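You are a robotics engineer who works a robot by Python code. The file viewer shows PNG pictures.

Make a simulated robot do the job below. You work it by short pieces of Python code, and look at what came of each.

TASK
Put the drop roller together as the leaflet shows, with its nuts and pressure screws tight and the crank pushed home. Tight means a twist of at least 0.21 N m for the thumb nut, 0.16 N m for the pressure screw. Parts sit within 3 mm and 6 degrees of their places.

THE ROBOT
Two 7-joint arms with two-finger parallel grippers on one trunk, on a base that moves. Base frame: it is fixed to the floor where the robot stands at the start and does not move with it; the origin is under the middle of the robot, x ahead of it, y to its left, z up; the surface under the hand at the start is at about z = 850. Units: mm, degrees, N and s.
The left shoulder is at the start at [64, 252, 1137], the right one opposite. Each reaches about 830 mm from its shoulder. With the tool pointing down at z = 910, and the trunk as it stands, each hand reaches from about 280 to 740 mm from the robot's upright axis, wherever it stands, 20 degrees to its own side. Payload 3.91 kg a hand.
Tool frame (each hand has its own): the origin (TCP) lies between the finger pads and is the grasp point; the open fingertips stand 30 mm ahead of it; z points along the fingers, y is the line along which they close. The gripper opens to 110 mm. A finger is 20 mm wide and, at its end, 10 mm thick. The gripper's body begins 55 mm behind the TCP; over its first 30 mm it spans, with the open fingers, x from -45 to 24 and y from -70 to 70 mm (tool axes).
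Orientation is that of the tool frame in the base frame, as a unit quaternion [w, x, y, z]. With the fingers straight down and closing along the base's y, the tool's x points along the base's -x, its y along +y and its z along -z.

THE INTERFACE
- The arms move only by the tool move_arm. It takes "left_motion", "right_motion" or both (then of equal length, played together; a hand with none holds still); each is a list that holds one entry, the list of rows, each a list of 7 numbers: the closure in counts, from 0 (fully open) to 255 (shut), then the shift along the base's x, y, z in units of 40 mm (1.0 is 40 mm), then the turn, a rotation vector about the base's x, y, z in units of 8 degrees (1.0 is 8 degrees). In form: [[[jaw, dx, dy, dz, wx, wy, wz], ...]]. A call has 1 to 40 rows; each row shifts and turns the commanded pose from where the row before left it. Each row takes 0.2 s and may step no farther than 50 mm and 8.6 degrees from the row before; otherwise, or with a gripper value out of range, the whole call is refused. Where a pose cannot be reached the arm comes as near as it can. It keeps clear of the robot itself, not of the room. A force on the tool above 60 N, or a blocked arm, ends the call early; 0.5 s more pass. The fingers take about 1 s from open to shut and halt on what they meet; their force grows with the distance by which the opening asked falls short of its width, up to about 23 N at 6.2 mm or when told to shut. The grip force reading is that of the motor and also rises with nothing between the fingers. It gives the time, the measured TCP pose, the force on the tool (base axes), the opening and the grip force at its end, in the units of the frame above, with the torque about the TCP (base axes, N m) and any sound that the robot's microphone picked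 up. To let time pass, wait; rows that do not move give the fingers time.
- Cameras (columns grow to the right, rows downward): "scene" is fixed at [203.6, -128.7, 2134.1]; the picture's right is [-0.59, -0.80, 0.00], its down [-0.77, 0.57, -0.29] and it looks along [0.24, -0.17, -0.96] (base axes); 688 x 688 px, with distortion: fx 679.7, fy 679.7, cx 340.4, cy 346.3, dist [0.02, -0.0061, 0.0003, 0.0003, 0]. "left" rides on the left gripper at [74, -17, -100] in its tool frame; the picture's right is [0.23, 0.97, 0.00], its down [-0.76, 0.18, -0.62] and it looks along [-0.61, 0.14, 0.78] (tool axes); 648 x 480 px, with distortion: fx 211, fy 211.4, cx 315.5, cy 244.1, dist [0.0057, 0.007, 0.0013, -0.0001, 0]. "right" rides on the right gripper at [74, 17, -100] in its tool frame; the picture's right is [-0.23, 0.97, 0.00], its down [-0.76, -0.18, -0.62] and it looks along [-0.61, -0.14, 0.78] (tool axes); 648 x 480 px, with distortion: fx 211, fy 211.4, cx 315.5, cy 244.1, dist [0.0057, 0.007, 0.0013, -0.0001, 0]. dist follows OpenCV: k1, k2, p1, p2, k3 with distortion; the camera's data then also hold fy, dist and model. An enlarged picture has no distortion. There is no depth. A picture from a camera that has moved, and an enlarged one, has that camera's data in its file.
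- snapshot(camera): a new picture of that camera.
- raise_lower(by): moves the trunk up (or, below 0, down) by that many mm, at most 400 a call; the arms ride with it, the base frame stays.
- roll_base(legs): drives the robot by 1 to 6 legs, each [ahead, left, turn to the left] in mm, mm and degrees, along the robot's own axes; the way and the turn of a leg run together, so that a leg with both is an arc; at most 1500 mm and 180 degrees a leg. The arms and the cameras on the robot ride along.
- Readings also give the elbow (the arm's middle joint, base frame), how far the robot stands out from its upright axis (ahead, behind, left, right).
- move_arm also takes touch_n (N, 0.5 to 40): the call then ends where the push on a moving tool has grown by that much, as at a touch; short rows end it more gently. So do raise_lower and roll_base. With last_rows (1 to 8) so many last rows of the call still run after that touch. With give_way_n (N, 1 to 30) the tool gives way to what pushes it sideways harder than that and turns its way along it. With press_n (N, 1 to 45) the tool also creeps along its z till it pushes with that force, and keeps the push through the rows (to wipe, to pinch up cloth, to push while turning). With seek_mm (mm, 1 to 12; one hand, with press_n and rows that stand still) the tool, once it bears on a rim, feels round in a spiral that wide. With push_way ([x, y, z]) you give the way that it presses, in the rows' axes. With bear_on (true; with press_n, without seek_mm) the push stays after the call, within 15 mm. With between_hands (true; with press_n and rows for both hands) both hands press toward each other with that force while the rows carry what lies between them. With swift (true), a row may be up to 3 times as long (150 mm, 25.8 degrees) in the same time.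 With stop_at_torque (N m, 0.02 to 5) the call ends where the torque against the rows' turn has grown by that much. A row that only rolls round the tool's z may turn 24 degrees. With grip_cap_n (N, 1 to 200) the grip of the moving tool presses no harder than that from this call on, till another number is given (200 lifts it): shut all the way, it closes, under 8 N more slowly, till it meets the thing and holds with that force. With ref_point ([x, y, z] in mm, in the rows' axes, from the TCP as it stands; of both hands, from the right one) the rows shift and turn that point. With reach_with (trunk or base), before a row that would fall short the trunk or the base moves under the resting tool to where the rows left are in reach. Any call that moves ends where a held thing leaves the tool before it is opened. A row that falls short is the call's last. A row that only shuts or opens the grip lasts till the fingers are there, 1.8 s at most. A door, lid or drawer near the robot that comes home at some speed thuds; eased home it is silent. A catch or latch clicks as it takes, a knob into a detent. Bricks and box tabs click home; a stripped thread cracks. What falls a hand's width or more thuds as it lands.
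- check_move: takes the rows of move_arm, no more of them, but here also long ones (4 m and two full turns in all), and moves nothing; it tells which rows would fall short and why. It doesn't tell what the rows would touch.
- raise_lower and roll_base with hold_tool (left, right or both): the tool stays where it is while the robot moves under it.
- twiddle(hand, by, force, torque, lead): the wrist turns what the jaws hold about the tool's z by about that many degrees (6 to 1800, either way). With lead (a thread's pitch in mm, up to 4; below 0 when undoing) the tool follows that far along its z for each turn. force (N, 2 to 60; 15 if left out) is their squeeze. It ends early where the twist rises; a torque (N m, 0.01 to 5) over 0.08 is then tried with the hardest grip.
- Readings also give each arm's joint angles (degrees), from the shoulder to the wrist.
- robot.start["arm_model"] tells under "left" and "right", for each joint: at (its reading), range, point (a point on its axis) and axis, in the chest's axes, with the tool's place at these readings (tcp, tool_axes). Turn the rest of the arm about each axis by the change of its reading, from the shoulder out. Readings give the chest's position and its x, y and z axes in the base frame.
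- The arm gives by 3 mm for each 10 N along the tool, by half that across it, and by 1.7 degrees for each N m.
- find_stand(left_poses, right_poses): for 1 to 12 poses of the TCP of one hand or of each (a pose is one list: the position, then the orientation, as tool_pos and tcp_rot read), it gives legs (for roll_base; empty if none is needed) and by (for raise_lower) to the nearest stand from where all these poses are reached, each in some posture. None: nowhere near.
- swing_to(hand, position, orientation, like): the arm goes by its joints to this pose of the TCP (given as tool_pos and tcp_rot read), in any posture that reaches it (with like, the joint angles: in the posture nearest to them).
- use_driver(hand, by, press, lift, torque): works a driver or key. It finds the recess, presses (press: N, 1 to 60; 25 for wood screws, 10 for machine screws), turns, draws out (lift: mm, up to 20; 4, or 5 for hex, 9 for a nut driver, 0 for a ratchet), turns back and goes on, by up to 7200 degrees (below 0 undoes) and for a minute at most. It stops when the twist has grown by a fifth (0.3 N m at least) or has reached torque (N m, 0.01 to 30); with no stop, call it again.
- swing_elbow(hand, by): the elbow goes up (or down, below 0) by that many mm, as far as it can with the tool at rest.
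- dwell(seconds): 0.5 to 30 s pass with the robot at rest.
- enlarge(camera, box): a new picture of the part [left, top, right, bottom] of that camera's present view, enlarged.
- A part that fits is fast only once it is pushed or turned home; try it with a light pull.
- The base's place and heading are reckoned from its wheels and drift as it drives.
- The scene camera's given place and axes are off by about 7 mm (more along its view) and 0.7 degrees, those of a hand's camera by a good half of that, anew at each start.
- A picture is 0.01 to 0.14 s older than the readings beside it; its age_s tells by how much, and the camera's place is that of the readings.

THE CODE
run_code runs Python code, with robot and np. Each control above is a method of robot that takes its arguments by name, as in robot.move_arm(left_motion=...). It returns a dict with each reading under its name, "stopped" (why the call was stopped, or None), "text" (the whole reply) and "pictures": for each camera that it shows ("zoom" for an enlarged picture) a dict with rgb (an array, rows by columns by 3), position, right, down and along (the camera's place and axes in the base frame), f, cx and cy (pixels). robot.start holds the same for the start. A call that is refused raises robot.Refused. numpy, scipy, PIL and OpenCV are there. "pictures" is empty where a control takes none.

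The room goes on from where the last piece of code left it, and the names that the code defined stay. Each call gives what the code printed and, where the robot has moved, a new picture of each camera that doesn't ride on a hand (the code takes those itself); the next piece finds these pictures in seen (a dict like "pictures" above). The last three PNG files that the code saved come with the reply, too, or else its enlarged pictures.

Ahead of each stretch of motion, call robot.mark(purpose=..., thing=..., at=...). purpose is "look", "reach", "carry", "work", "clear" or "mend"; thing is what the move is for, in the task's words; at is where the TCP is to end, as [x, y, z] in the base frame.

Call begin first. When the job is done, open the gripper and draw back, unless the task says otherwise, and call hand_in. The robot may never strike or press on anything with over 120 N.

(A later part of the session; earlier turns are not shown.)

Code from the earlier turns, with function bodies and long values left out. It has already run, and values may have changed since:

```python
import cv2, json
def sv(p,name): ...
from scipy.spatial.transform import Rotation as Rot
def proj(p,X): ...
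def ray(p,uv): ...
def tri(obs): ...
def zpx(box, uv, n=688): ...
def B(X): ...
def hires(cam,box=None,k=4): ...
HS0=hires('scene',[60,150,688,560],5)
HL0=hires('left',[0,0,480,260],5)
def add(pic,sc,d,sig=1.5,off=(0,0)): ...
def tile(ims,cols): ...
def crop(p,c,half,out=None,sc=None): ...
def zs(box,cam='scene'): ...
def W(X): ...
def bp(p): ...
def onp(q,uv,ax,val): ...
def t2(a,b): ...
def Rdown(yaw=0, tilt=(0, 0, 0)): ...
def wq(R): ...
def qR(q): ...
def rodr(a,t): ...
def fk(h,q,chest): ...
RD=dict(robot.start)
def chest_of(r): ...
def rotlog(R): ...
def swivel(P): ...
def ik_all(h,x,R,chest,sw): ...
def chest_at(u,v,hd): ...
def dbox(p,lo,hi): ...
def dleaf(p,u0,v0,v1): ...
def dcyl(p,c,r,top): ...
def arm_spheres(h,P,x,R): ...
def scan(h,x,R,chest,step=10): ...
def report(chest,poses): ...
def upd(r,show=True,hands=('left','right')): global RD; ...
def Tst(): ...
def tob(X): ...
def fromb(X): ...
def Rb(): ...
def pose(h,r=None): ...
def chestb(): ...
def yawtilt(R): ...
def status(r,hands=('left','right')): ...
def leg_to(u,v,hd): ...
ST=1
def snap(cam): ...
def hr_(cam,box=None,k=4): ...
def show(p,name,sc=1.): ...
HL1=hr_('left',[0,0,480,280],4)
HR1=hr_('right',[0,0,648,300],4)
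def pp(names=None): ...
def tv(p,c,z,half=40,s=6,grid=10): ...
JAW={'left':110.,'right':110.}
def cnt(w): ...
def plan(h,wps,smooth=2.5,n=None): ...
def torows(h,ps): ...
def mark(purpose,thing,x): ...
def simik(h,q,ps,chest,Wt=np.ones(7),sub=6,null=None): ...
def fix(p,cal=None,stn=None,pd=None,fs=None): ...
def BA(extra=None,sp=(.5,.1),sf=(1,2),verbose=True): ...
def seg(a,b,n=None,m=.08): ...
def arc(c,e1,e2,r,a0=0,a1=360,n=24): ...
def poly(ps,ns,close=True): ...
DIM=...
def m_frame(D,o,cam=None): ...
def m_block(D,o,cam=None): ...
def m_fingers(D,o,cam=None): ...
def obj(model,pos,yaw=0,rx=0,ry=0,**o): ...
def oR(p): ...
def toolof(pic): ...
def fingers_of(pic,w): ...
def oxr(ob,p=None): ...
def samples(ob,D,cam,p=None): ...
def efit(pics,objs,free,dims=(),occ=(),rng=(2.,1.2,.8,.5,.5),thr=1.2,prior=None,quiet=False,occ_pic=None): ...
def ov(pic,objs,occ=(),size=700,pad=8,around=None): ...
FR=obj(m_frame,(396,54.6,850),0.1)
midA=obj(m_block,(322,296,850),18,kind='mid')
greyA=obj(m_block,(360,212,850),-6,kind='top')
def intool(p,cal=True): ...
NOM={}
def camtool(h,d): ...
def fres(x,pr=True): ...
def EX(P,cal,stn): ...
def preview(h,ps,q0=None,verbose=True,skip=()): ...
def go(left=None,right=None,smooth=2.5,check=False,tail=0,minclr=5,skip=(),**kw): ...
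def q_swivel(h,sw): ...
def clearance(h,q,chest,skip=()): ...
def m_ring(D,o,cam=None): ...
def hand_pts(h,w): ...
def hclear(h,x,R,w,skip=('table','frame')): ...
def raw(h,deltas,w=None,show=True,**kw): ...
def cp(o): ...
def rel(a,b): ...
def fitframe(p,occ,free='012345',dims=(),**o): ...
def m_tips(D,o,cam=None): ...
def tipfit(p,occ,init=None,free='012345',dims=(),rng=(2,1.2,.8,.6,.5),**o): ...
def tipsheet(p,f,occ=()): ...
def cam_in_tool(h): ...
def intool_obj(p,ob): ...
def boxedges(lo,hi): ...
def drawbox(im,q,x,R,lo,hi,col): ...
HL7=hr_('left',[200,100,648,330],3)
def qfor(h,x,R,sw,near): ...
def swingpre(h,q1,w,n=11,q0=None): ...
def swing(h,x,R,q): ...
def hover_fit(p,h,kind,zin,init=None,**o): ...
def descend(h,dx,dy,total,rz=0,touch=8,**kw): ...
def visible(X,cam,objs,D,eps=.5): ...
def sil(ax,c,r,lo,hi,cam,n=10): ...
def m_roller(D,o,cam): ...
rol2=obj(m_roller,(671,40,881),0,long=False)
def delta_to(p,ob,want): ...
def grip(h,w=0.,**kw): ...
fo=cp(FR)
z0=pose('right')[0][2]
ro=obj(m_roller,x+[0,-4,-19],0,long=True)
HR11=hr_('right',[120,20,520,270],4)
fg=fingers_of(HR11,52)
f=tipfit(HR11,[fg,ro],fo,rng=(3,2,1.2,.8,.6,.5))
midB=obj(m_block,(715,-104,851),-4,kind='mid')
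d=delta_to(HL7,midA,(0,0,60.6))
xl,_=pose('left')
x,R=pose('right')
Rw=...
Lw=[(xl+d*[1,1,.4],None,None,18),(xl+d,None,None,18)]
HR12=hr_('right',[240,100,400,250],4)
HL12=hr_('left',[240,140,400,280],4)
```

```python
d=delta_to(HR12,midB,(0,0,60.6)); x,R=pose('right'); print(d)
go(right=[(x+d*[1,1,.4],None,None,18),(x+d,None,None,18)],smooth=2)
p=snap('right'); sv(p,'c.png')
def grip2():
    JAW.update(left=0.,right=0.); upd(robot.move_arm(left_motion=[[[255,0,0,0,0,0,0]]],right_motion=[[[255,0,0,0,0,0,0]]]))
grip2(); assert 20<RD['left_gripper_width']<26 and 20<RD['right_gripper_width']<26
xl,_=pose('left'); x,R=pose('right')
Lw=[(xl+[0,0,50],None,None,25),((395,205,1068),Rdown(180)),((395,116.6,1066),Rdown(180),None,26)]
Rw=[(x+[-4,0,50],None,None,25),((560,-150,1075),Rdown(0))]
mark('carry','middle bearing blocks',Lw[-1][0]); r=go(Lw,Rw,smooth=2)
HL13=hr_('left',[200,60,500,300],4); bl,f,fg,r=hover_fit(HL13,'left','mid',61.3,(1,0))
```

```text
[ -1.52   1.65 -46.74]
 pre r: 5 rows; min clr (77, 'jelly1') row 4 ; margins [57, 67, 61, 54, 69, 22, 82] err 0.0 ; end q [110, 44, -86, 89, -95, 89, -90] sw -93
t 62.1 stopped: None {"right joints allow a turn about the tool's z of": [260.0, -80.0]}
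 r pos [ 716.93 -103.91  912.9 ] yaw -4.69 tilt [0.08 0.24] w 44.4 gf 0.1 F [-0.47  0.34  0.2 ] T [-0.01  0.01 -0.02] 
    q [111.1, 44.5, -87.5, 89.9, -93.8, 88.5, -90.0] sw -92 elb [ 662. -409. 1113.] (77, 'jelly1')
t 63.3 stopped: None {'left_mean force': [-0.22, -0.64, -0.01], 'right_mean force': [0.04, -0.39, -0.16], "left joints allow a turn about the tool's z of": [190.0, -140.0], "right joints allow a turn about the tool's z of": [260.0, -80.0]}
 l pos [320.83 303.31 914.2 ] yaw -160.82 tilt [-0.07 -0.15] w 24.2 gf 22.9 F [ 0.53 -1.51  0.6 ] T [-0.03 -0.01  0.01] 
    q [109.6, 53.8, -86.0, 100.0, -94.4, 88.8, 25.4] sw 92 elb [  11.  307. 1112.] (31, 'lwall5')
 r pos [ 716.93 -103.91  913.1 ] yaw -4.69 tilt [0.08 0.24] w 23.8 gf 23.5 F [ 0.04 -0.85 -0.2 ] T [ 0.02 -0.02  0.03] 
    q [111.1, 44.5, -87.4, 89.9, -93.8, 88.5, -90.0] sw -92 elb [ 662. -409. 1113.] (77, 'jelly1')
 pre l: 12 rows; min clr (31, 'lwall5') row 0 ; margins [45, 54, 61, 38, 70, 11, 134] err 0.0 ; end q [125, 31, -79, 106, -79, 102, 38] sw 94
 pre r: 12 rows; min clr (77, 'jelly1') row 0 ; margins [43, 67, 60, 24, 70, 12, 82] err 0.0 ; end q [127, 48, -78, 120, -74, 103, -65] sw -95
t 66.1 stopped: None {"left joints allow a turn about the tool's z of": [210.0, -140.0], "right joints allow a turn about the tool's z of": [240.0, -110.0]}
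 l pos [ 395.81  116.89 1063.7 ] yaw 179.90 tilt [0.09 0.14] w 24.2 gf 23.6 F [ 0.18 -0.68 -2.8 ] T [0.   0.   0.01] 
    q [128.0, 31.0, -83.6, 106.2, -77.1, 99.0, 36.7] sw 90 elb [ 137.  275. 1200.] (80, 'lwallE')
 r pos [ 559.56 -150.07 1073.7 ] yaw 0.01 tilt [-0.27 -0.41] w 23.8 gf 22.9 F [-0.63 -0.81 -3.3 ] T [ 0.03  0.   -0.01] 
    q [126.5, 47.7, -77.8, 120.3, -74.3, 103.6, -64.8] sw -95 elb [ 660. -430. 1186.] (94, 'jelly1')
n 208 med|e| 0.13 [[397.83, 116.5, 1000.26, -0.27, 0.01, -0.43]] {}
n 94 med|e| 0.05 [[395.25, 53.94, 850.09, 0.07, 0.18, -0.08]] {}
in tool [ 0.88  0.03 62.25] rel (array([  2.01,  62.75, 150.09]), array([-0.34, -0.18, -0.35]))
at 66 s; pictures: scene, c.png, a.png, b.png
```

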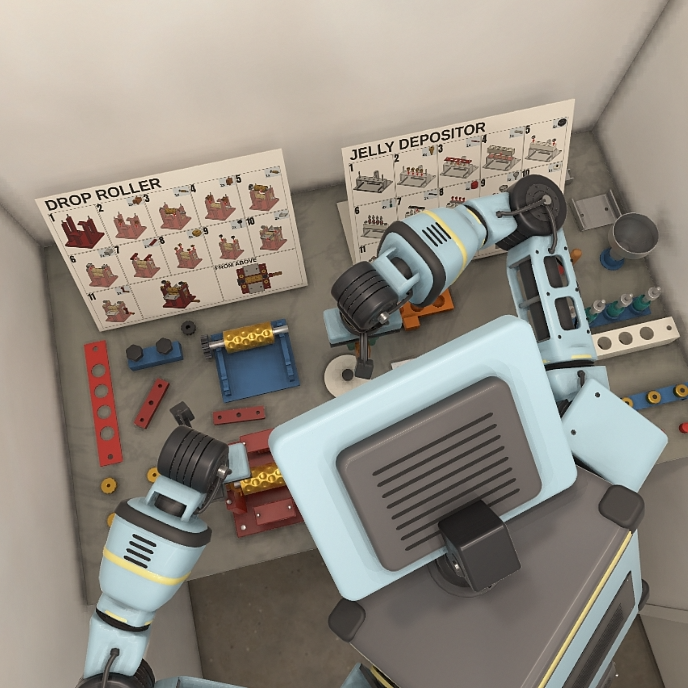

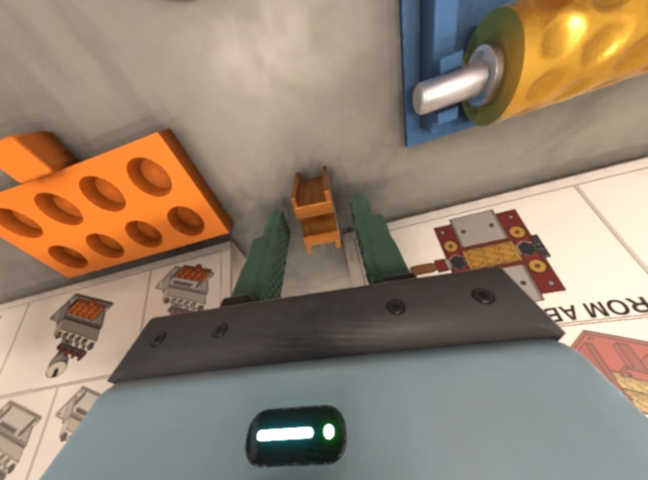

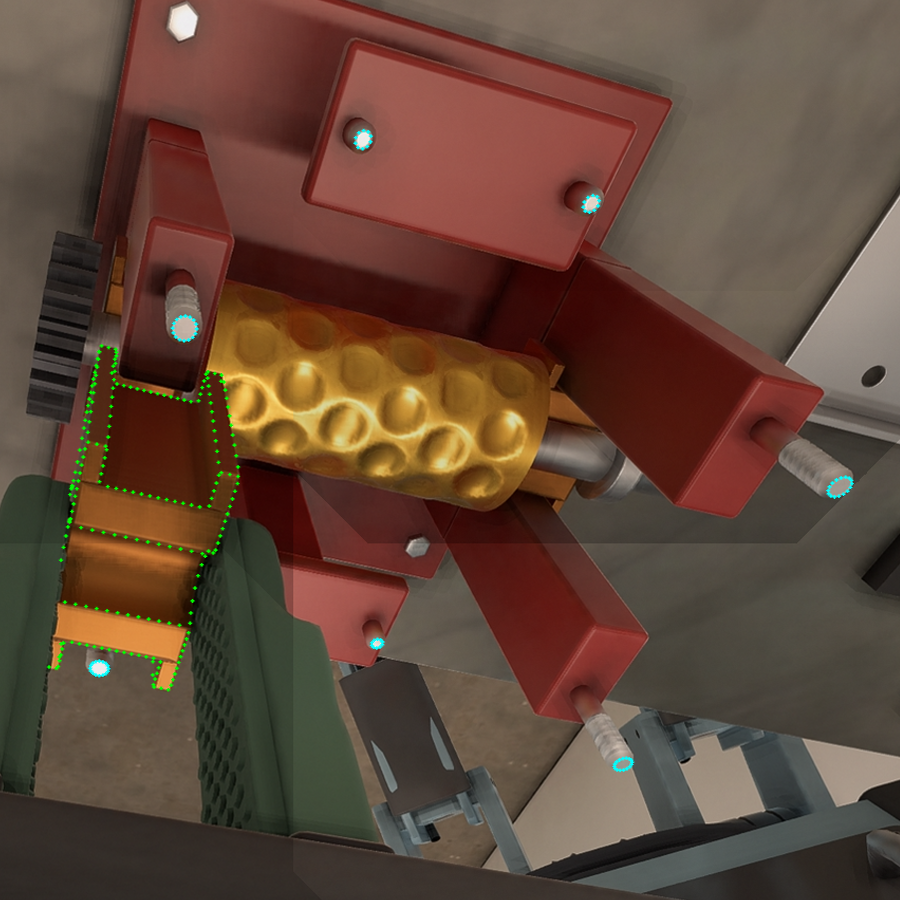

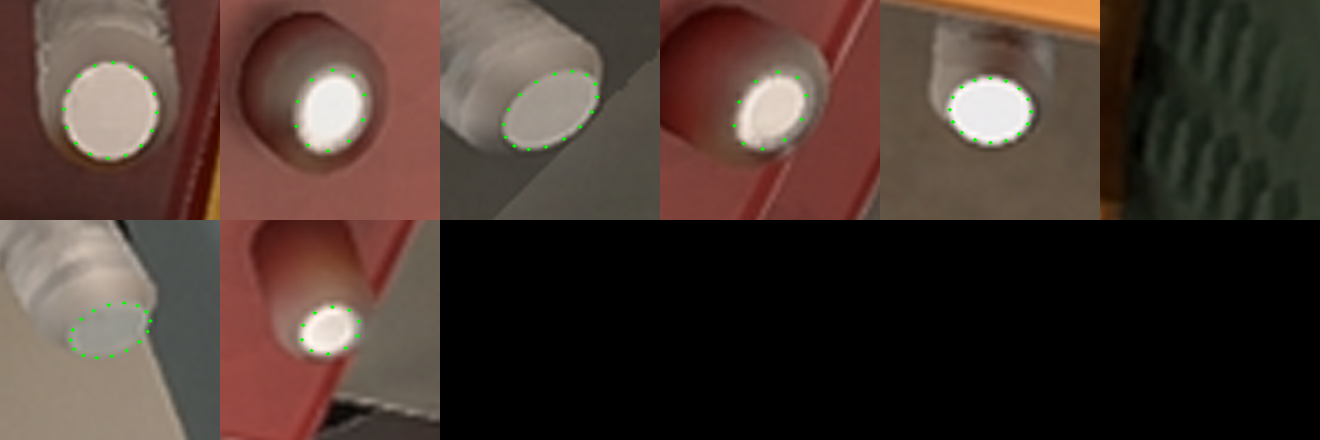

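```python
ro=obj(m_roller,f['p'][:3]+[0,0,71.5],0,long=True); efit([HL13],[ro],['01235'],occ=[fg,f,bl],rng=(2,1.5,1,.7,.5),prior=[2,2,1.5,.7,1]); print('roller in frame',rel(ro,f))
def descend(h,dx,dy,total,rz=0,touch=8,first=2,fine=5,**kw):
    d=[(dx,dy,-first,0,0,rz)]; rest=total-first-fine; n=int(np.ceil(rest/5)); d+=[(0,0,-rest/n)]*n+[(0,0,-1.25)]*int(fine/1.25)
    z0=pose(h)[0][2]; r=raw(h,d,touch_n=touch,**kw); print('went down %.1f of %.1f'%(z0-pose(h)[0][2],total)); return r
mark('carry','middle bearing block',pose('left')[0]+[-2,-.6,-79])
r=descend('left',-2.05,-.6,81.5,rz=.3,touch=6)
```

```text
n 132 med|e| 0.11 [[396.16, 54.24, 924.85, 0.31, 0.0, -0.2]] {}
roller in frame (array([ 0.67,  0.39, 74.76]), array([ 0.24, -0.18, -0.12]))
t 70.2 stopped: stopped in row 18 (left hand): the force on the tool changed by as much as was asked; the commanded pose now lies on the row's line, as far along as the tool got {"left joints allow a turn about the tool's z of": [210.0, -130.0], 'stopped in row 18 (left hand)': "the force on the tool changed by as much as was asked; the commanded pose now lies on the row's line, as far along as the tool got"}
 l pos [393.28 116.47 991.3 ] yaw -179.63 tilt [ 0.25 -0.07] w 24.2 gf 22.7 F [ 1.05 -0.42 -2.5 ] T [-0.02  0.04 -0.03] 
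    q [120.8, 32.4, -87.5, 110.1, -85.3, 93.2, 38.3] sw 90 elb [ 134.  282. 1160.] (63, 'frame9')
went down 72.4 of 81.5
at 70 s; pictures: scene
```

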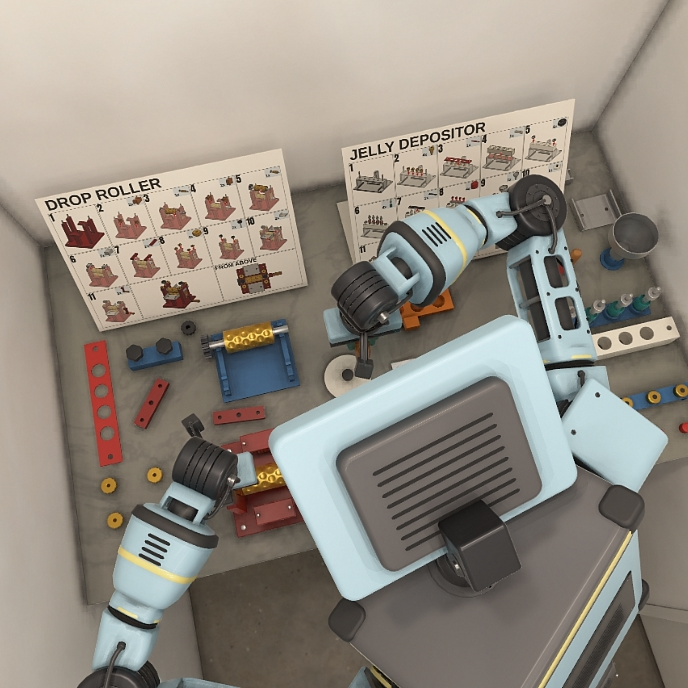

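```python
x,R=pose('left'); mark('clear','middle bearing block',x+[0,0,55])
raw('left',[(0,0,0),(0,0,0),(0,0,0)],w=36)
g=greyA['p']
Lw=[((x[0],x[1],1045),None,36,28),((385,215,1050),None,44),((g[0],g[1]+25,1000),Rdown(g[5]+180),44)]
mark('reach','grey bearing block',Lw[-1][0]); r=go(Lw,smooth=2)
mark('carry','middle bearing block',(396,-7,1066))
r=go(right=[((398,-85,1070),Rdown(0)),((396,-7.2,1067),None,None,25)],smooth=2)
HR14=hr_('right',[210,50,530,290],4); bl,f,fg,r=hover_fit(HR14,'right','mid',61,(0,0))
bL=obj(m_block,f['p'][:3]+[0,62,74.5],0,kind='mid'); ro=obj(m_roller,f['p'][:3]+[0,0,74.5],0,long=True); efit([HR14],[bL,ro],['012','02'],occ=[fg,bl,f],rng=(2,1.5,1,.7,.5)); print('left mid in frame',rel(bL,f),rel(ro,f)); sv(ov(HR14,[bl,bL,ro,f],[fg],1000),'a.png')
```

```text
t 71.1 stopped: None {'left_mean force': [-0.18, -0.49, -0.57], 'right_mean force': [0.13, -0.14, -2.83], "left joints allow a turn about the tool's z of": [210.0, -130.0]}
 l pos [393.03 117.56 989.6 ] yaw -179.63 tilt [ 0.25 -0.07] w 35.8 gf 0.0 F [-0.01  0.54  1.1 ] T [ 0.01  0.02 -0.04] 
    q [120.8, 32.5, -87.5, 110.3, -85.3, 93.2, 38.3] sw 90 elb [ 134.  282. 1160.] (63, 'frame9')
 pre l: 9 rows; min clr (55, 'lwallE') row 7 ; margins [44, 55, 60, 34, 78, 16, 134] err 0.0 ; end q [121, 46, -86, 104, -86, 96, 10] sw 92
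t 73.4 stopped: None {"left joints allow a turn about the tool's z of": [180.0, -160.0]}
 l pos [ 358.43  237.9  1000.1 ] yaw 171.75 tilt [-0.36  0.07] w 43.8 gf 0.0 F [ 0.25  1.19 -0.7 ] T [ 0.01 -0.03  0.03] 
    q [120.7, 45.8, -86.3, 103.2, -85.4, 95.6, 9.5] sw 92 elb [  59.  303. 1157.] (55, 'lwallE')
 pre r: 10 rows; min clr (94, 'jelly1') row 0 ; margins [40, 35, 65, 19, 89, 12, 109] err 0.0 ; end q [129, 12, -82, 108, -75, 96, -42] sw -87
t 75.7 stopped: None {"right joints allow a turn about the tool's z of": [230.0, -130.0]}
 r pos [ 396.32   -7.57 1066.6 ] yaw 0.01 tilt [-0.25  0.07] w 23.8 gf 23.0 F [ 0.46  0.96 -2.5 ] T [-0.   -0.04  0.01] 
    q [128.7, 11.6, -81.0, 107.4, -75.1, 97.3, -42.3] sw -88 elb [ 602. -233. 1211.] (119, 'jelly0')
n 204 med|e| 0.09 [[398.16, -8.78, 1005.91, -0.46, 0.09, -0.19]] {}
n 77 med|e| 0.06 [[396.75, 54.0, 852.21, -0.01, 0.09, -0.19]] {}
in tool [-0.23 -0.24 61.66] rel (array([  1.37, -62.8 , 153.68]), array([-0.45, -0.  ,  0.01]))
n 295 med|e| 0.13 [[396.1, 115.63, 928.85, 0.0, 0.0, 0.0], [396.53, 54.0, 926.63, 0.0, 0.0, 0.0]] {}
left mid in frame (array([-0.98, 61.61, 76.65]), array([ 0.01, -0.09,  0.19])) (array([-0.34, -0.02, 74.42]), array([ 0.01, -0.09,  0.19]))
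at 76 s; pictures: scene, b.png, a.png
```

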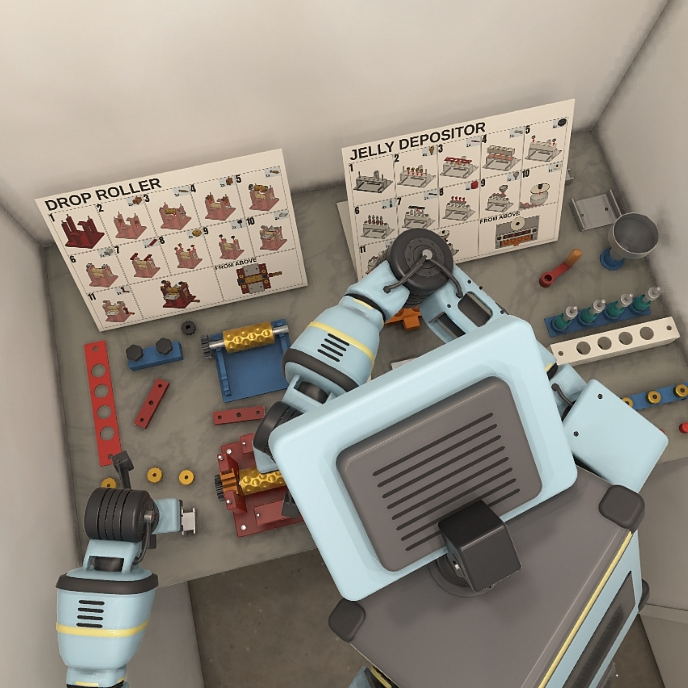

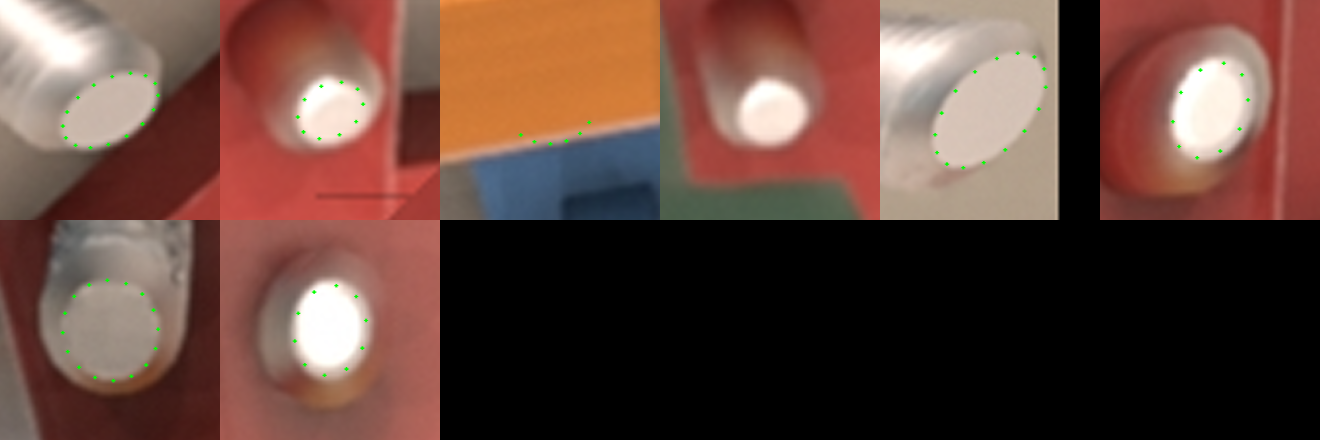

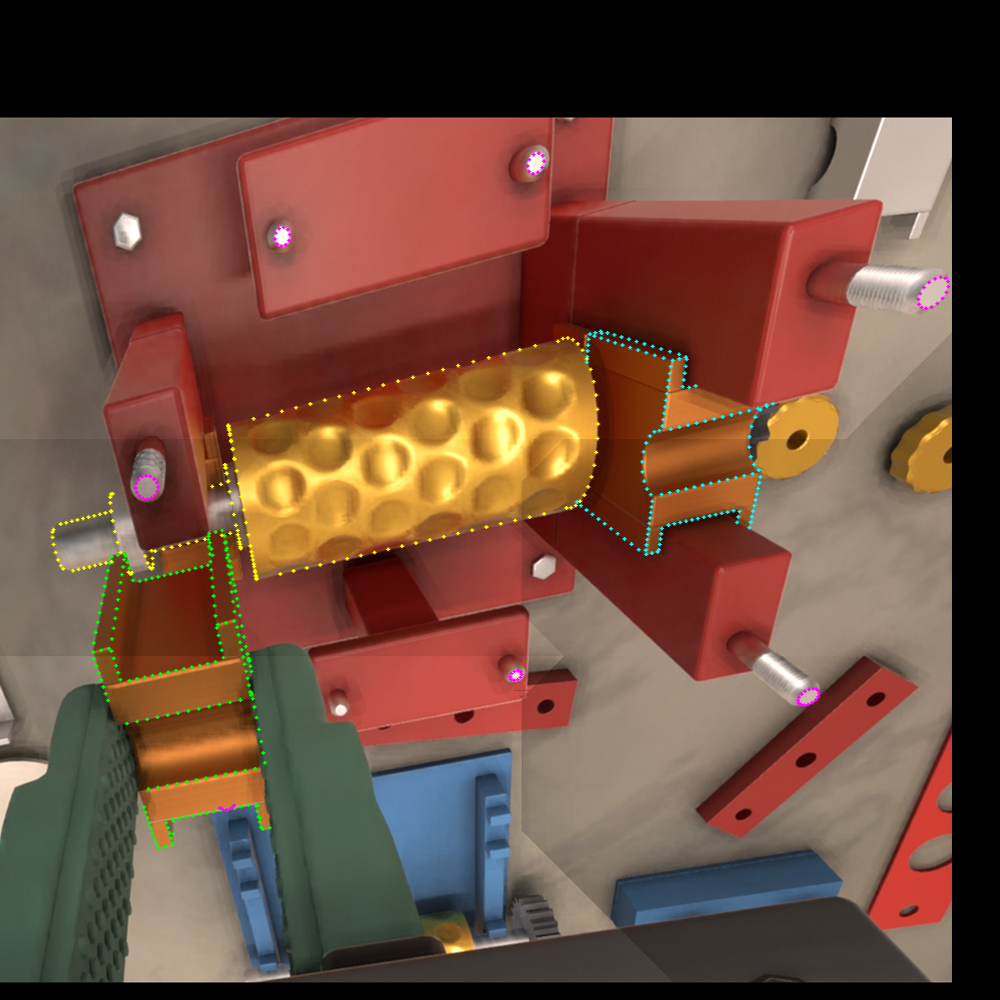

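```python
HL15=hr_('left',[230,90,560,300],4); show(HL15,'a.png')
crop(HR14,proj(bp(HR14),f['p'][:3]+[-20,50,75])[0],90,'b.png',4)
efit([HL15],[greyA],['0125'],occ=[fingers_of(HL15,44)],rng=(3,2,1.2,.8,.6))
```

```text
n 203 med|e| 0.25 [[358.02, 212.2, 852.31, 0.0, 0.0, -8.21]] {}
at 76 s; pictures: a.png, b.png
```

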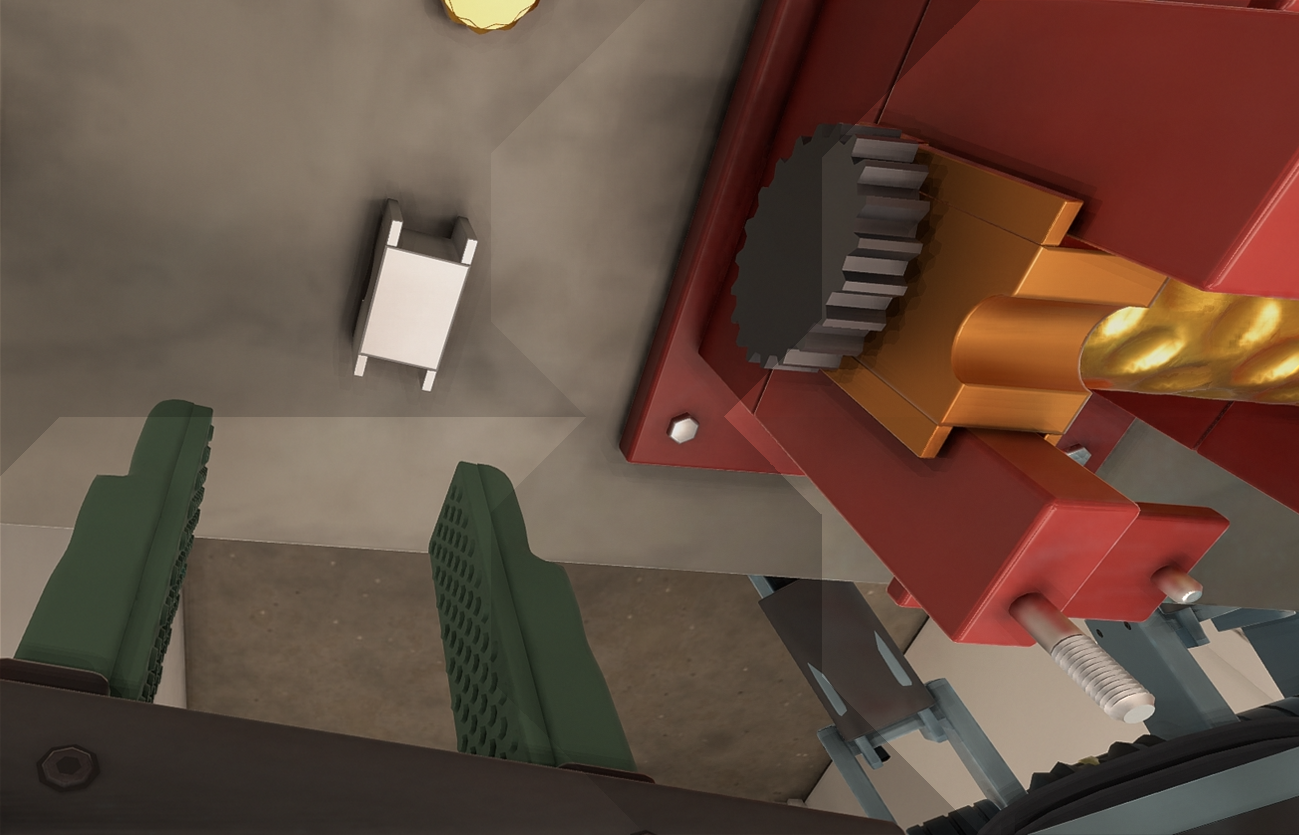

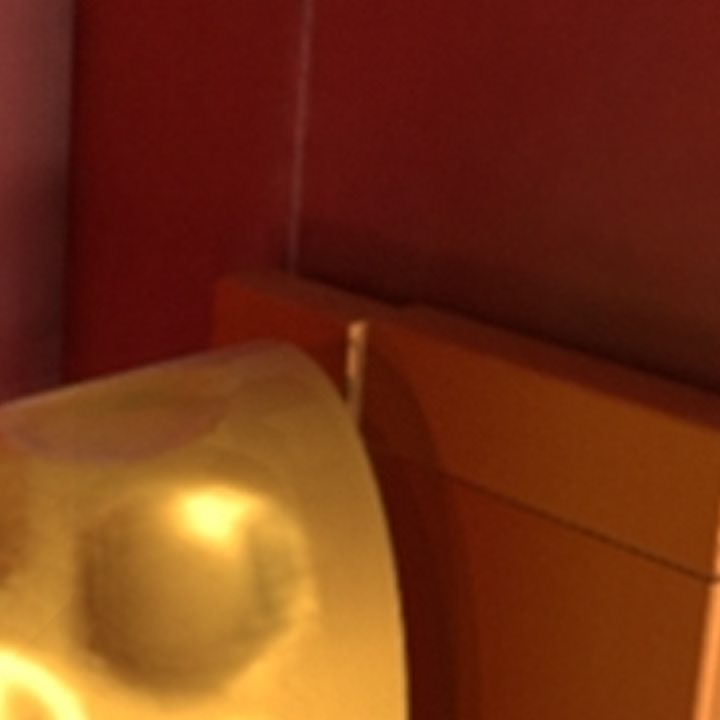

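```python
mark('carry','middle bearing block',pose('right')[0]+[-1.4,.65,-78])
r=descend('right',-1.37,.65,80.5,touch=6,first=3,fine=6.25)
```

```text
t 80.5 stopped: stopped in row 21 (right hand): the force on the tool changed by as much as was asked; the commanded pose now lies on the row's line, as far along as the tool got {"right joints allow a turn about the tool's z of": [230.0, -130.0], 'stopped in row 21 (right hand)': "the force on the tool changed by as much as was asked; the commanded pose now lies on the row's line, as far along as the tool got"}
 r pos [394.43  -7.72 990.5 ] yaw -0.10 tilt [-0.25  0.07] w 23.8 gf 23.1 F [-0.37  0.61 -2.2 ] T [0.01 0.01 0.  ] 
    q [122.1, 11.9, -88.0, 110.7, -83.7, 91.2, -40.9] sw -88 elb [ 608. -230. 1170.] (62, 'frame9')
went down 76.1 of 80.5
at 81 s; pictures: scene
```

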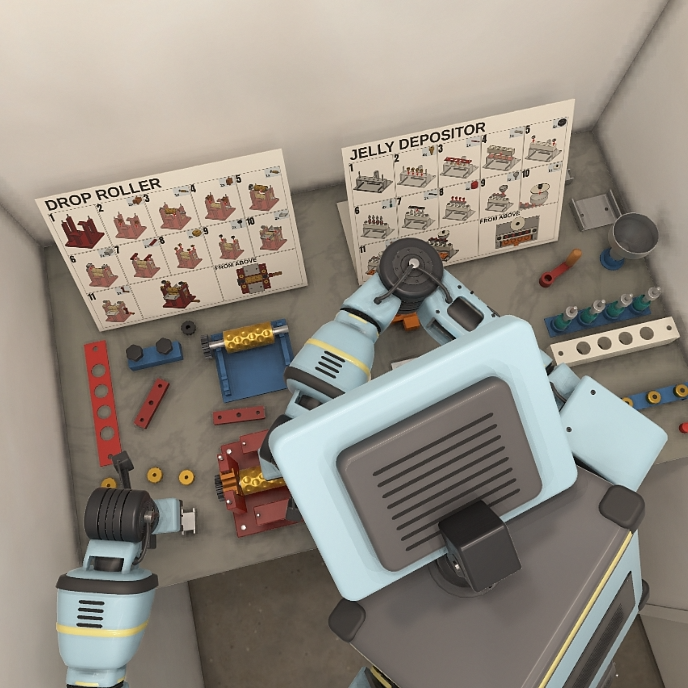

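```python
x,R=pose('right'); mark('clear','middle bearing block',x+[0,0,70]); raw('right',[(0,0,0),(0,0,0),(0,0,0)],w=36)
Rw=[((x[0],x[1],1066),None,36,30),((520,15,1066),Rdown(-40),62),((669.6,46.5,990),Rdown(-90),62),((669.6,46.5,948),None,None,25)]
mark('reach','upper roller',(669.6,46.5,899)); r=go(right=Rw,smooth=2)
HR16=hr_('right',[200,20,470,290],4); fg=fingers_of(HR16,62)
efit([HR16],[rol2],['0125'],occ=[fg],rng=(3,2,1.2,.8,.6)); sv(ov(HR16,[rol2],[fg],900,pad=150),'a.png'); print(delta_to(HR16,rol2,(-7,0,19)))
```

```text
t 81.5 stopped: None {'left_mean force': [0.04, -0.2, -0.01], 'right_mean force': [-0.24, -0.07, -0.55], "right joints allow a turn about the tool's z of": [230.0, -130.0]}
 r pos [394.43  -7.72 990.5 ] yaw -0.10 tilt [-0.25  0.07] w 35.9 gf 0.1 F [ 0.8  -0.86  0.1 ] T [-0.03  0.01  0.01] 
    q [122.1, 11.9, -88.0, 110.7, -83.7, 91.2, -40.9] sw -88 elb [ 608. -230. 1170.] (62, 'frame9')
 pre r: 19 rows; min clr (71, 'frame9') row 0 ; margins [41, 35, 52, 33, 78, 18, 131] err 0.0 ; end q [119, 18, -95, 65, -86, 87, -2] sw -85
t 85.7 stopped: None {"right joints allow a turn about the tool's z of": [170.0, -170.0]}
 r pos [669.57  47.3  947.8 ] yaw -90.03 tilt [-0.25 -0.38] w 61.6 gf 0.0 F [ 0.16 -0.37  0.4 ] T [ 0.   -0.03  0.05] 
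    q [118.6, 17.4, -93.6, 64.8, -87.4, 88.2, -2.8] sw -86 elb [ 625. -256. 1146.] (104, 'jelly1')
n 133 med|e| 0.06 [[670.36, 39.64, 880.32, 0.0, 0.0, -0.12]] {}
[ -1.01  -1.29 -48.39]
at 86 s; pictures: scene, a.png
```

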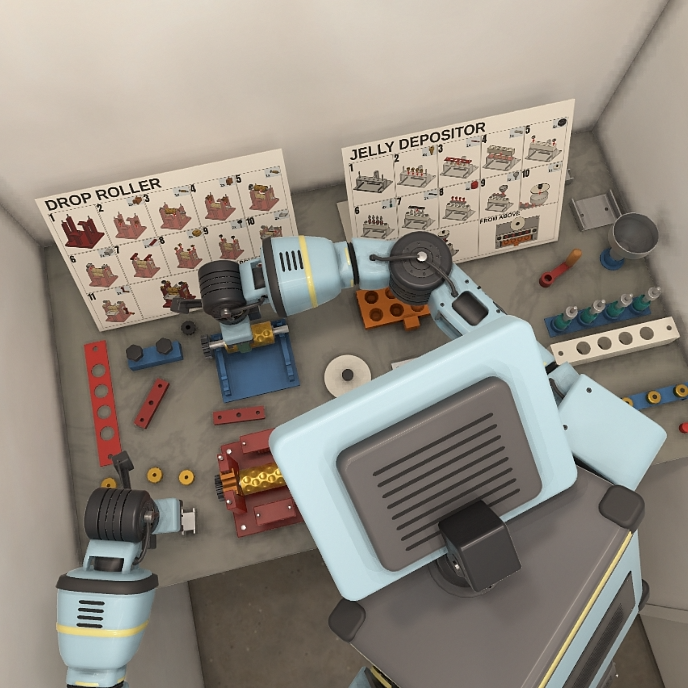

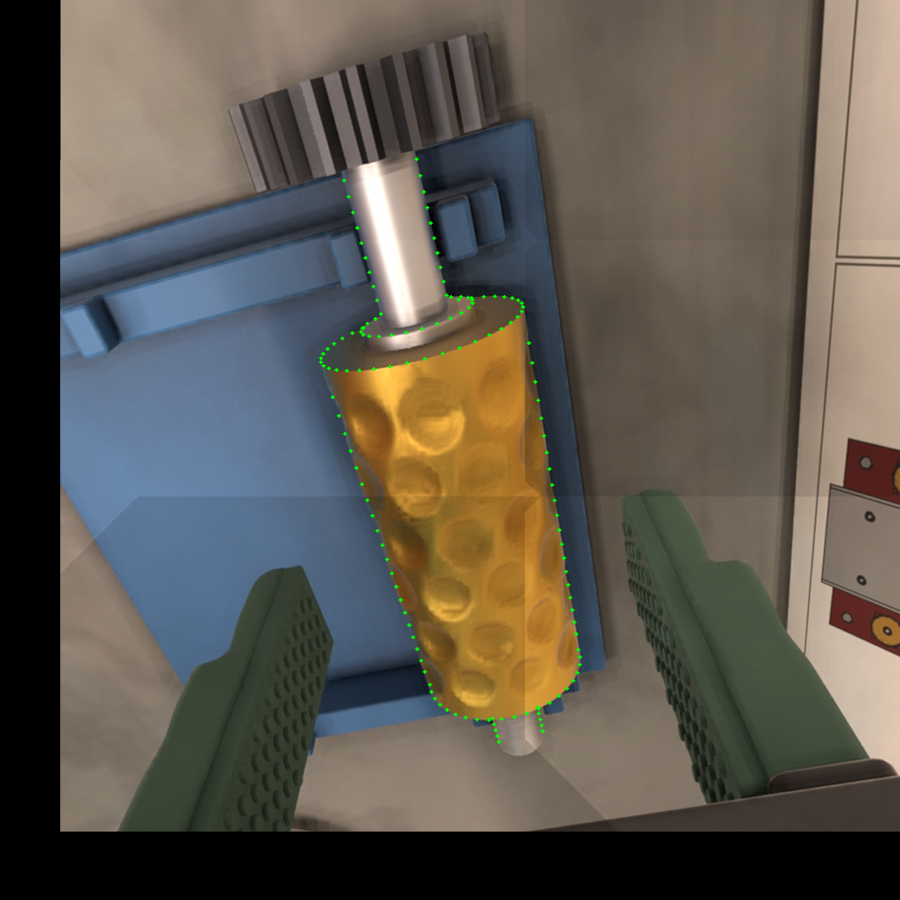

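```python
d=delta_to(HR16,rol2,(-7,0,19)); x,R=pose('right')
go(right=[(x+d*[1,1,.3],None,None,18),(x+d,None,None,18)],smooth=2)
grip('right'); assert 42<RD['right_gripper_width']<45
x,R=pose('right')
Rw=[(x+[0,0,40],None,None,18),((600,52,1072),None,None,26),((395.5,61.5,1074),Rdown(-90),None,26),((395.5,61.5,1012),None,None,16)]
mark('carry','upper roller',(396,61.5,990)); r=go(right=Rw,smooth=2.2,minclr=0)
HR17=hr_('right',[130,10,520,290],4)
x,R=toolof(HR17); fg=fingers_of(HR17,43.5); ro=obj(m_roller,x+[0,-7,-19],0,long=False); fo=cp(FR); fo['p'][:3]=(395.5,55,851.5)
efit([HR17],[ro],['01235'],occ=[fg,fo],rng=(2.5,1.5,1,.7,.5),prior=[2,2,1.5,.7,1]); print(intool_obj(HR17,ro)[0])
f=tipfit(HR17,[fg,ro],fo,rng=(3,2,1.2,.8,.6,.5)); print('roller in frame',rel(ro,f))
bL=obj(m_block,f['p'][:3]+[0,62,75.5],0,kind='mid'); efit([HR17],[bL],['0125'],occ=[fg,ro,f],rng=(1.5,1,.7,.5)); print('block in frame',rel(bL,f))
sv(ov(HR17,[ro,bL,f],[fg],1100),'a.png')
```

```text
pre r: 5 rows; min clr (98, 'jelly1') row 3 ; margins [52, 41, 52, 63, 74, 27, 170] err 0.0 ; end q [115, 18, -95, 65, -90, 84, -2] sw -86
t 87.0 stopped: None {"right joints allow a turn about the tool's z of": [170.0, -170.0]}
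 r pos [668.93  45.72 898.1 ] yaw -90.03 tilt [-0.35 -0.32] w 61.6 gf 0.1 F [ 0.23 -0.55  0.9 ] T [ 0.   -0.03  0.01] 
    q [114.4, 17.3, -95.1, 64.8, -89.9, 84.0, -2.5] sw -86 elb [ 625. -256. 1122.] (98, 'jelly1')
t 88.1 stopped: None {'left_mean force': [0.11, -0.12, 0.42], 'right_mean force': [0.32, -0.26, 0.36], "right joints allow a turn about the tool's z of": [170.0, -170.0]}
 r pos [669.5   45.42 897.  ] yaw -90.03 tilt [-0.25 -0.38] w 43.3 gf 23.1 F [-0.7 -0.4  0.3] T [-0.02 -0.02 -0.01] 
    q [114.4, 17.3, -95.1, 64.8, -90.0, 84.0, -2.5] sw -86 elb [ 625. -256. 1122.] (98, 'jelly1')
 pre r: 23 rows; min clr (85, 'frame9') row 22 ; margins [39, 26, 52, 50, 74, 16, 131] err 0.0 ; end q [127, 3, -90, 94, -80, 90, 41] sw -84
t 93.3 stopped: None {"right joints allow a turn about the tool's z of": [150.0, -210.0]}
 r pos [ 394.36   61.65 1012.6 ] yaw -89.88 tilt [ 0.25 -0.03] w 43.3 gf 23.0 F [ -0.22   0.01 -13.8 ] T [ 0.02 -0.    0.02] 
    q [127.2, 2.9, -90.3, 93.5, -79.6, 89.3, 40.4] sw -83 elb [ 572. -190. 1199.] (85, 'frame9')
n 110 med|e| 0.05 [[394.71, 57.01, 996.27, 0.41, 0.0, -0.23]] {}
[-6.66  0.05 18.32]
n 62 med|e| 0.07 [[394.78, 54.93, 853.95, 0.07, -0.03, -0.23]] {}
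roller in frame (array([ -0.02,   2.24, 142.32]), array([ 0.35,  0.03, -0.  ]))
n 116 med|e| 0.14 [[395.39, 117.63, 930.9, 0.0, 0.0, 0.59]] {}
block in frame (array([ 0.39, 62.79, 76.88]), array([-0.07,  0.03,  0.81]))
at 93 s; pictures: scene, a.png
```

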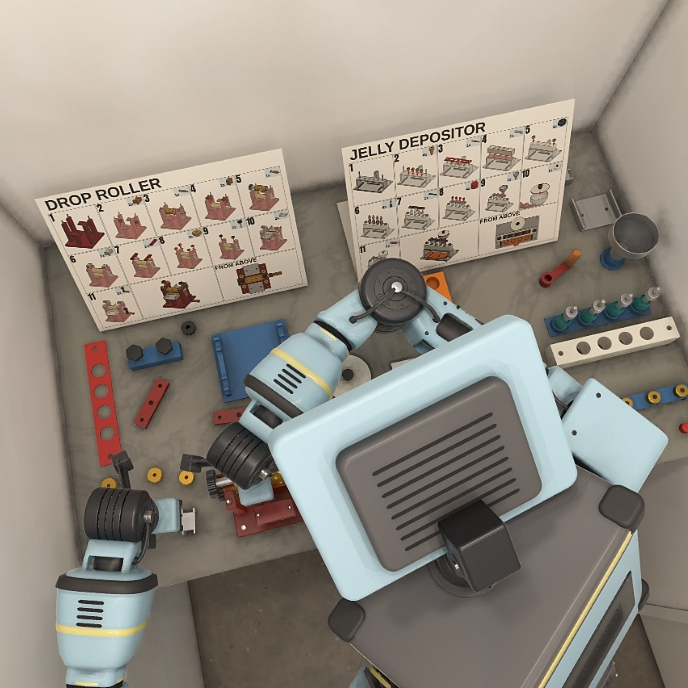

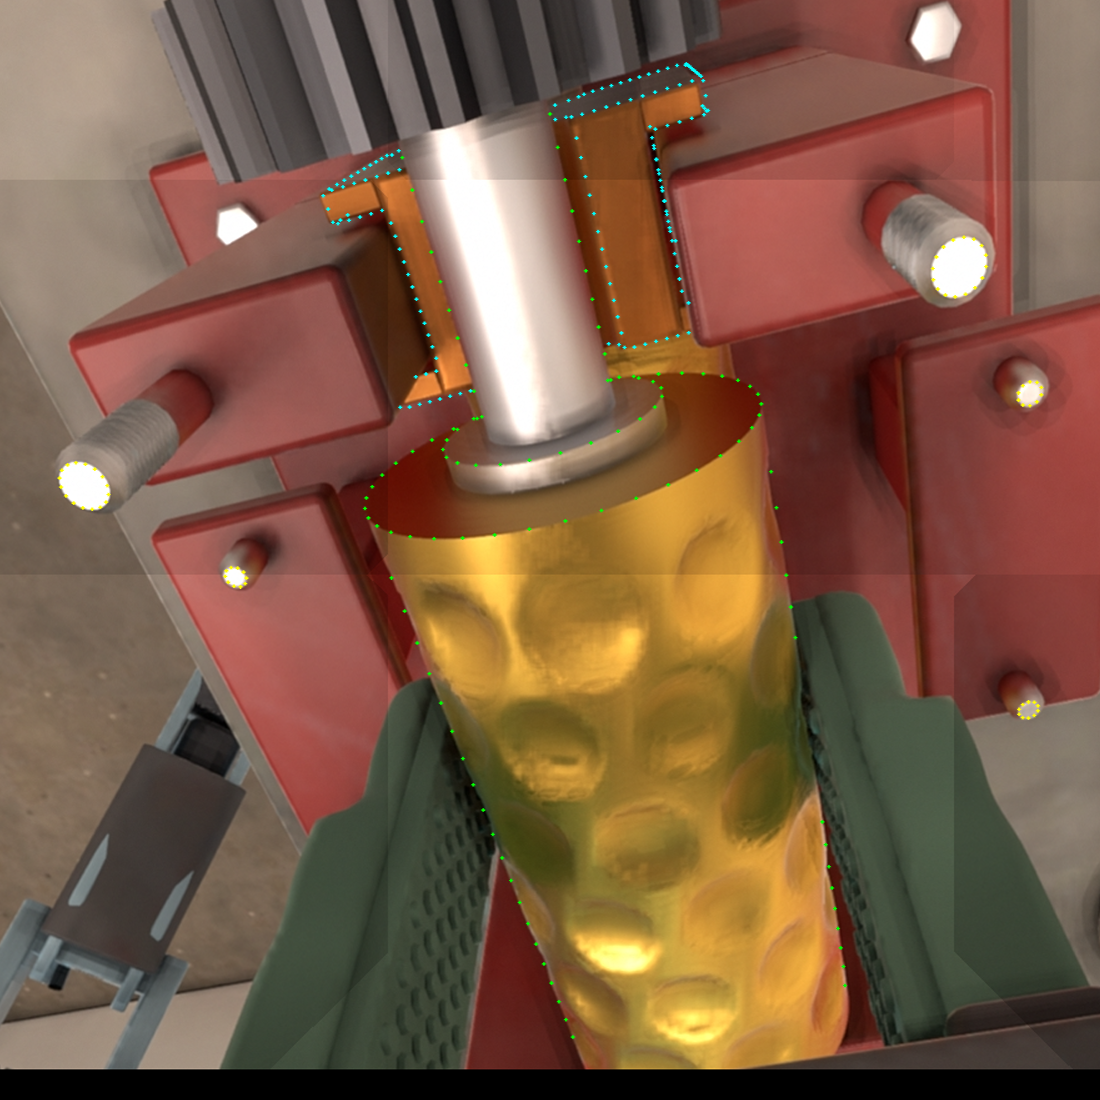

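```python
r=descend('right',0.1,-2.15,25.5,touch=7,first=3,fine=7.5)
HL18=hr_('left',[350,90,560,300],4); show(HL18,'a.png')
```

```text
t 96.1 stopped: stopped in row 10 (right hand): the force on the tool changed by as much as was asked; the commanded pose now lies on the row's line, as far along as the tool got {"right joints allow a turn about the tool's z of": [130.0, -210.0], 'stopped in row 10 (right hand)': "the force on the tool changed by as much as was asked; the commanded pose now lies on the row's line, as far along as the tool got"}
 r pos [394.76  60.19 989.8 ] yaw -89.88 tilt [0.16 0.03] w 43.3 gf 23.2 F [  0.2   0.3 -11.3] T [ 0.03 -0.01  0.03] 
    q [125.3, 3.2, -92.0, 94.6, -81.6, 87.6, 41.0] sw -83 elb [ 575. -190. 1187.] (63, 'frame9')
went down 22.8 of 25.5
at 96 s; pictures: scene, a.png
```

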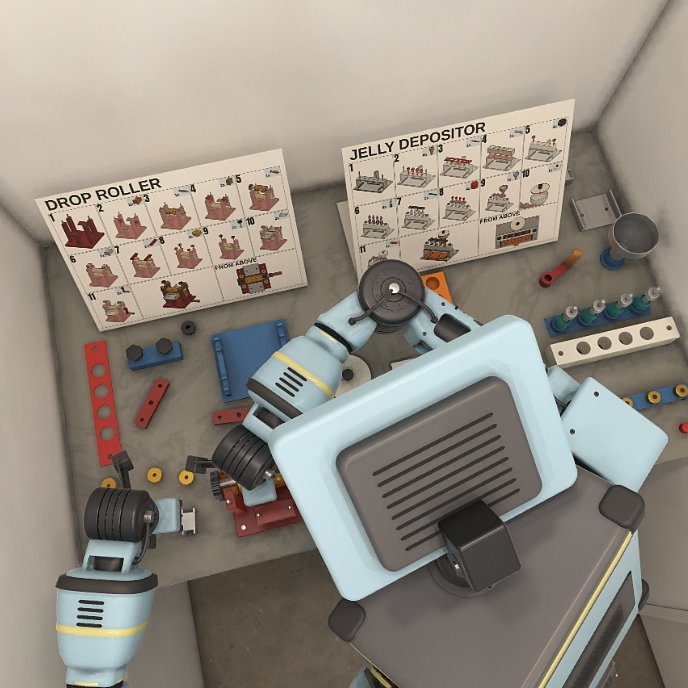

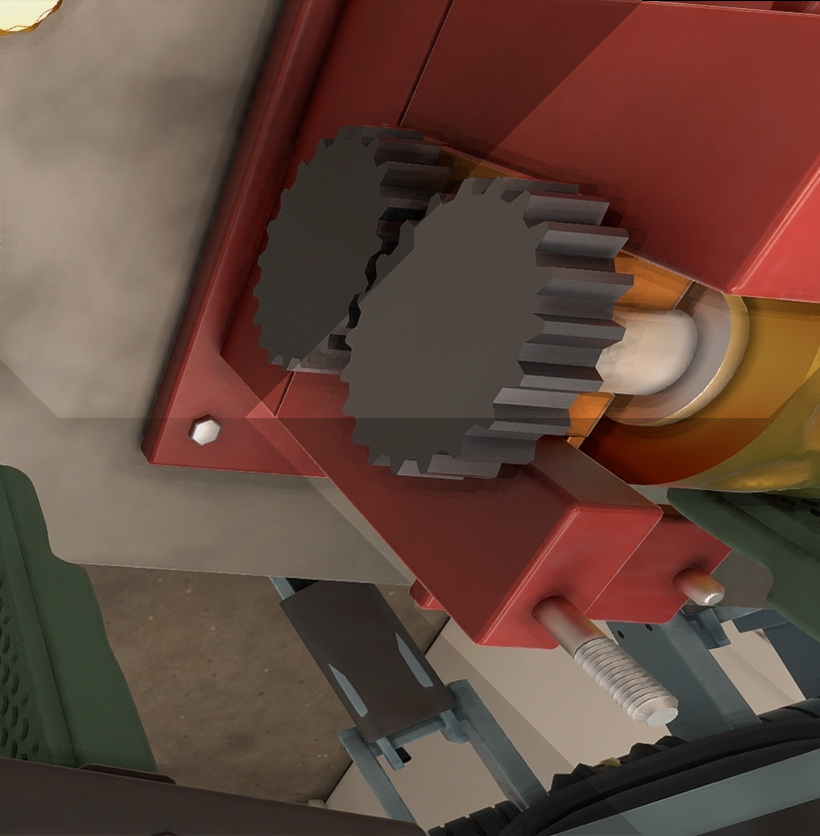

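```python
mark('clear','upper roller',pose('right')[0]); raw('right',[(0,0,-.5),(0,0,0),(0,0,0)],w=52)
def drawcyl(im,q,c,ax,r,lo,hi,col):
    e1=np.cross(ax,[.3,.2,1]); e1/=np.linalg.norm(e1); e2=np.cross(ax,e1)
    for s in(lo,hi): cv2.polylines(im,[proj(q,arc(c+s*ax,e1,e2,r,n=48)[0]).round().astype(np.int32)],True,col,1,cv2.LINE_AA)
def handov(pic,h,rd,st,c=None,half=None):
    global ST
    s0_=ST; ST=st; x,R=pose(h,rd); cc=chest_of(rd); cb=(tob(cc[0]),Rb().as_matrix()@cc[1]); ST=s0_
    xf,Rf,P,A=fk(h,rd[h+'_joint angles'],cb); P=P+(x-xf); q=bp(pic)
    if c is not None: q=crop(q,c,half,sc=700/2/half)
    im=q['rgb'].copy(); pos,C=NOM[h]
    drawbox(im,q,x+R.apply(pos),R*Rot.from_matrix(C),(-14,-14,-30),(14,14,0),(255,255,0))
    drawcyl(im,q,P[5],A[5],35,-38,38,(255,0,0)); drawcyl(im,q,P[5],A[5],9,-52,52,(0,255,0)); drawcyl(im,q,P[6],A[6],36,-20,20,(0,255,255))
    return im
z=zs([175,410,285,520]); z2=zs([70,440,190,560])
sv(tile([handov(HS0,'right',robot.start,0,(1760,1040),390),handov(z,'right',RD,1),handov(z2,'left',RD,1)],3),'a.png')
pos,C=NOM['right']; cs=np.array([[a,b,c] for a in(-14,14) for b in(-14,14) for c in(-30,0)])@C.T+pos; print(cs.min(0),cs.max(0))
```

```text
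t 97.1 stopped: None {'left_mean force': [0.1, -0.06, 0.02], 'right_mean force': [-0.25, -0.1, -0.35], "right joints allow a turn about the tool's z of": [130.0, -210.0]}
 r pos [394.45  59.62 989.5 ] yaw -89.88 tilt [0.16 0.03] w 52.2 gf 0.0 F [0.28 0.88 0.8 ] T [ 0.01  0.02 -0.05] 
    q [125.2, 3.3, -92.0, 94.6, -81.7, 87.6, 41.0] sw -83 elb [ 575. -191. 1187.] (63, 'frame9')
[  60.21    0.91 -132.18] [106.05  37.29 -91.26]
at 97 s; pictures: scene
```

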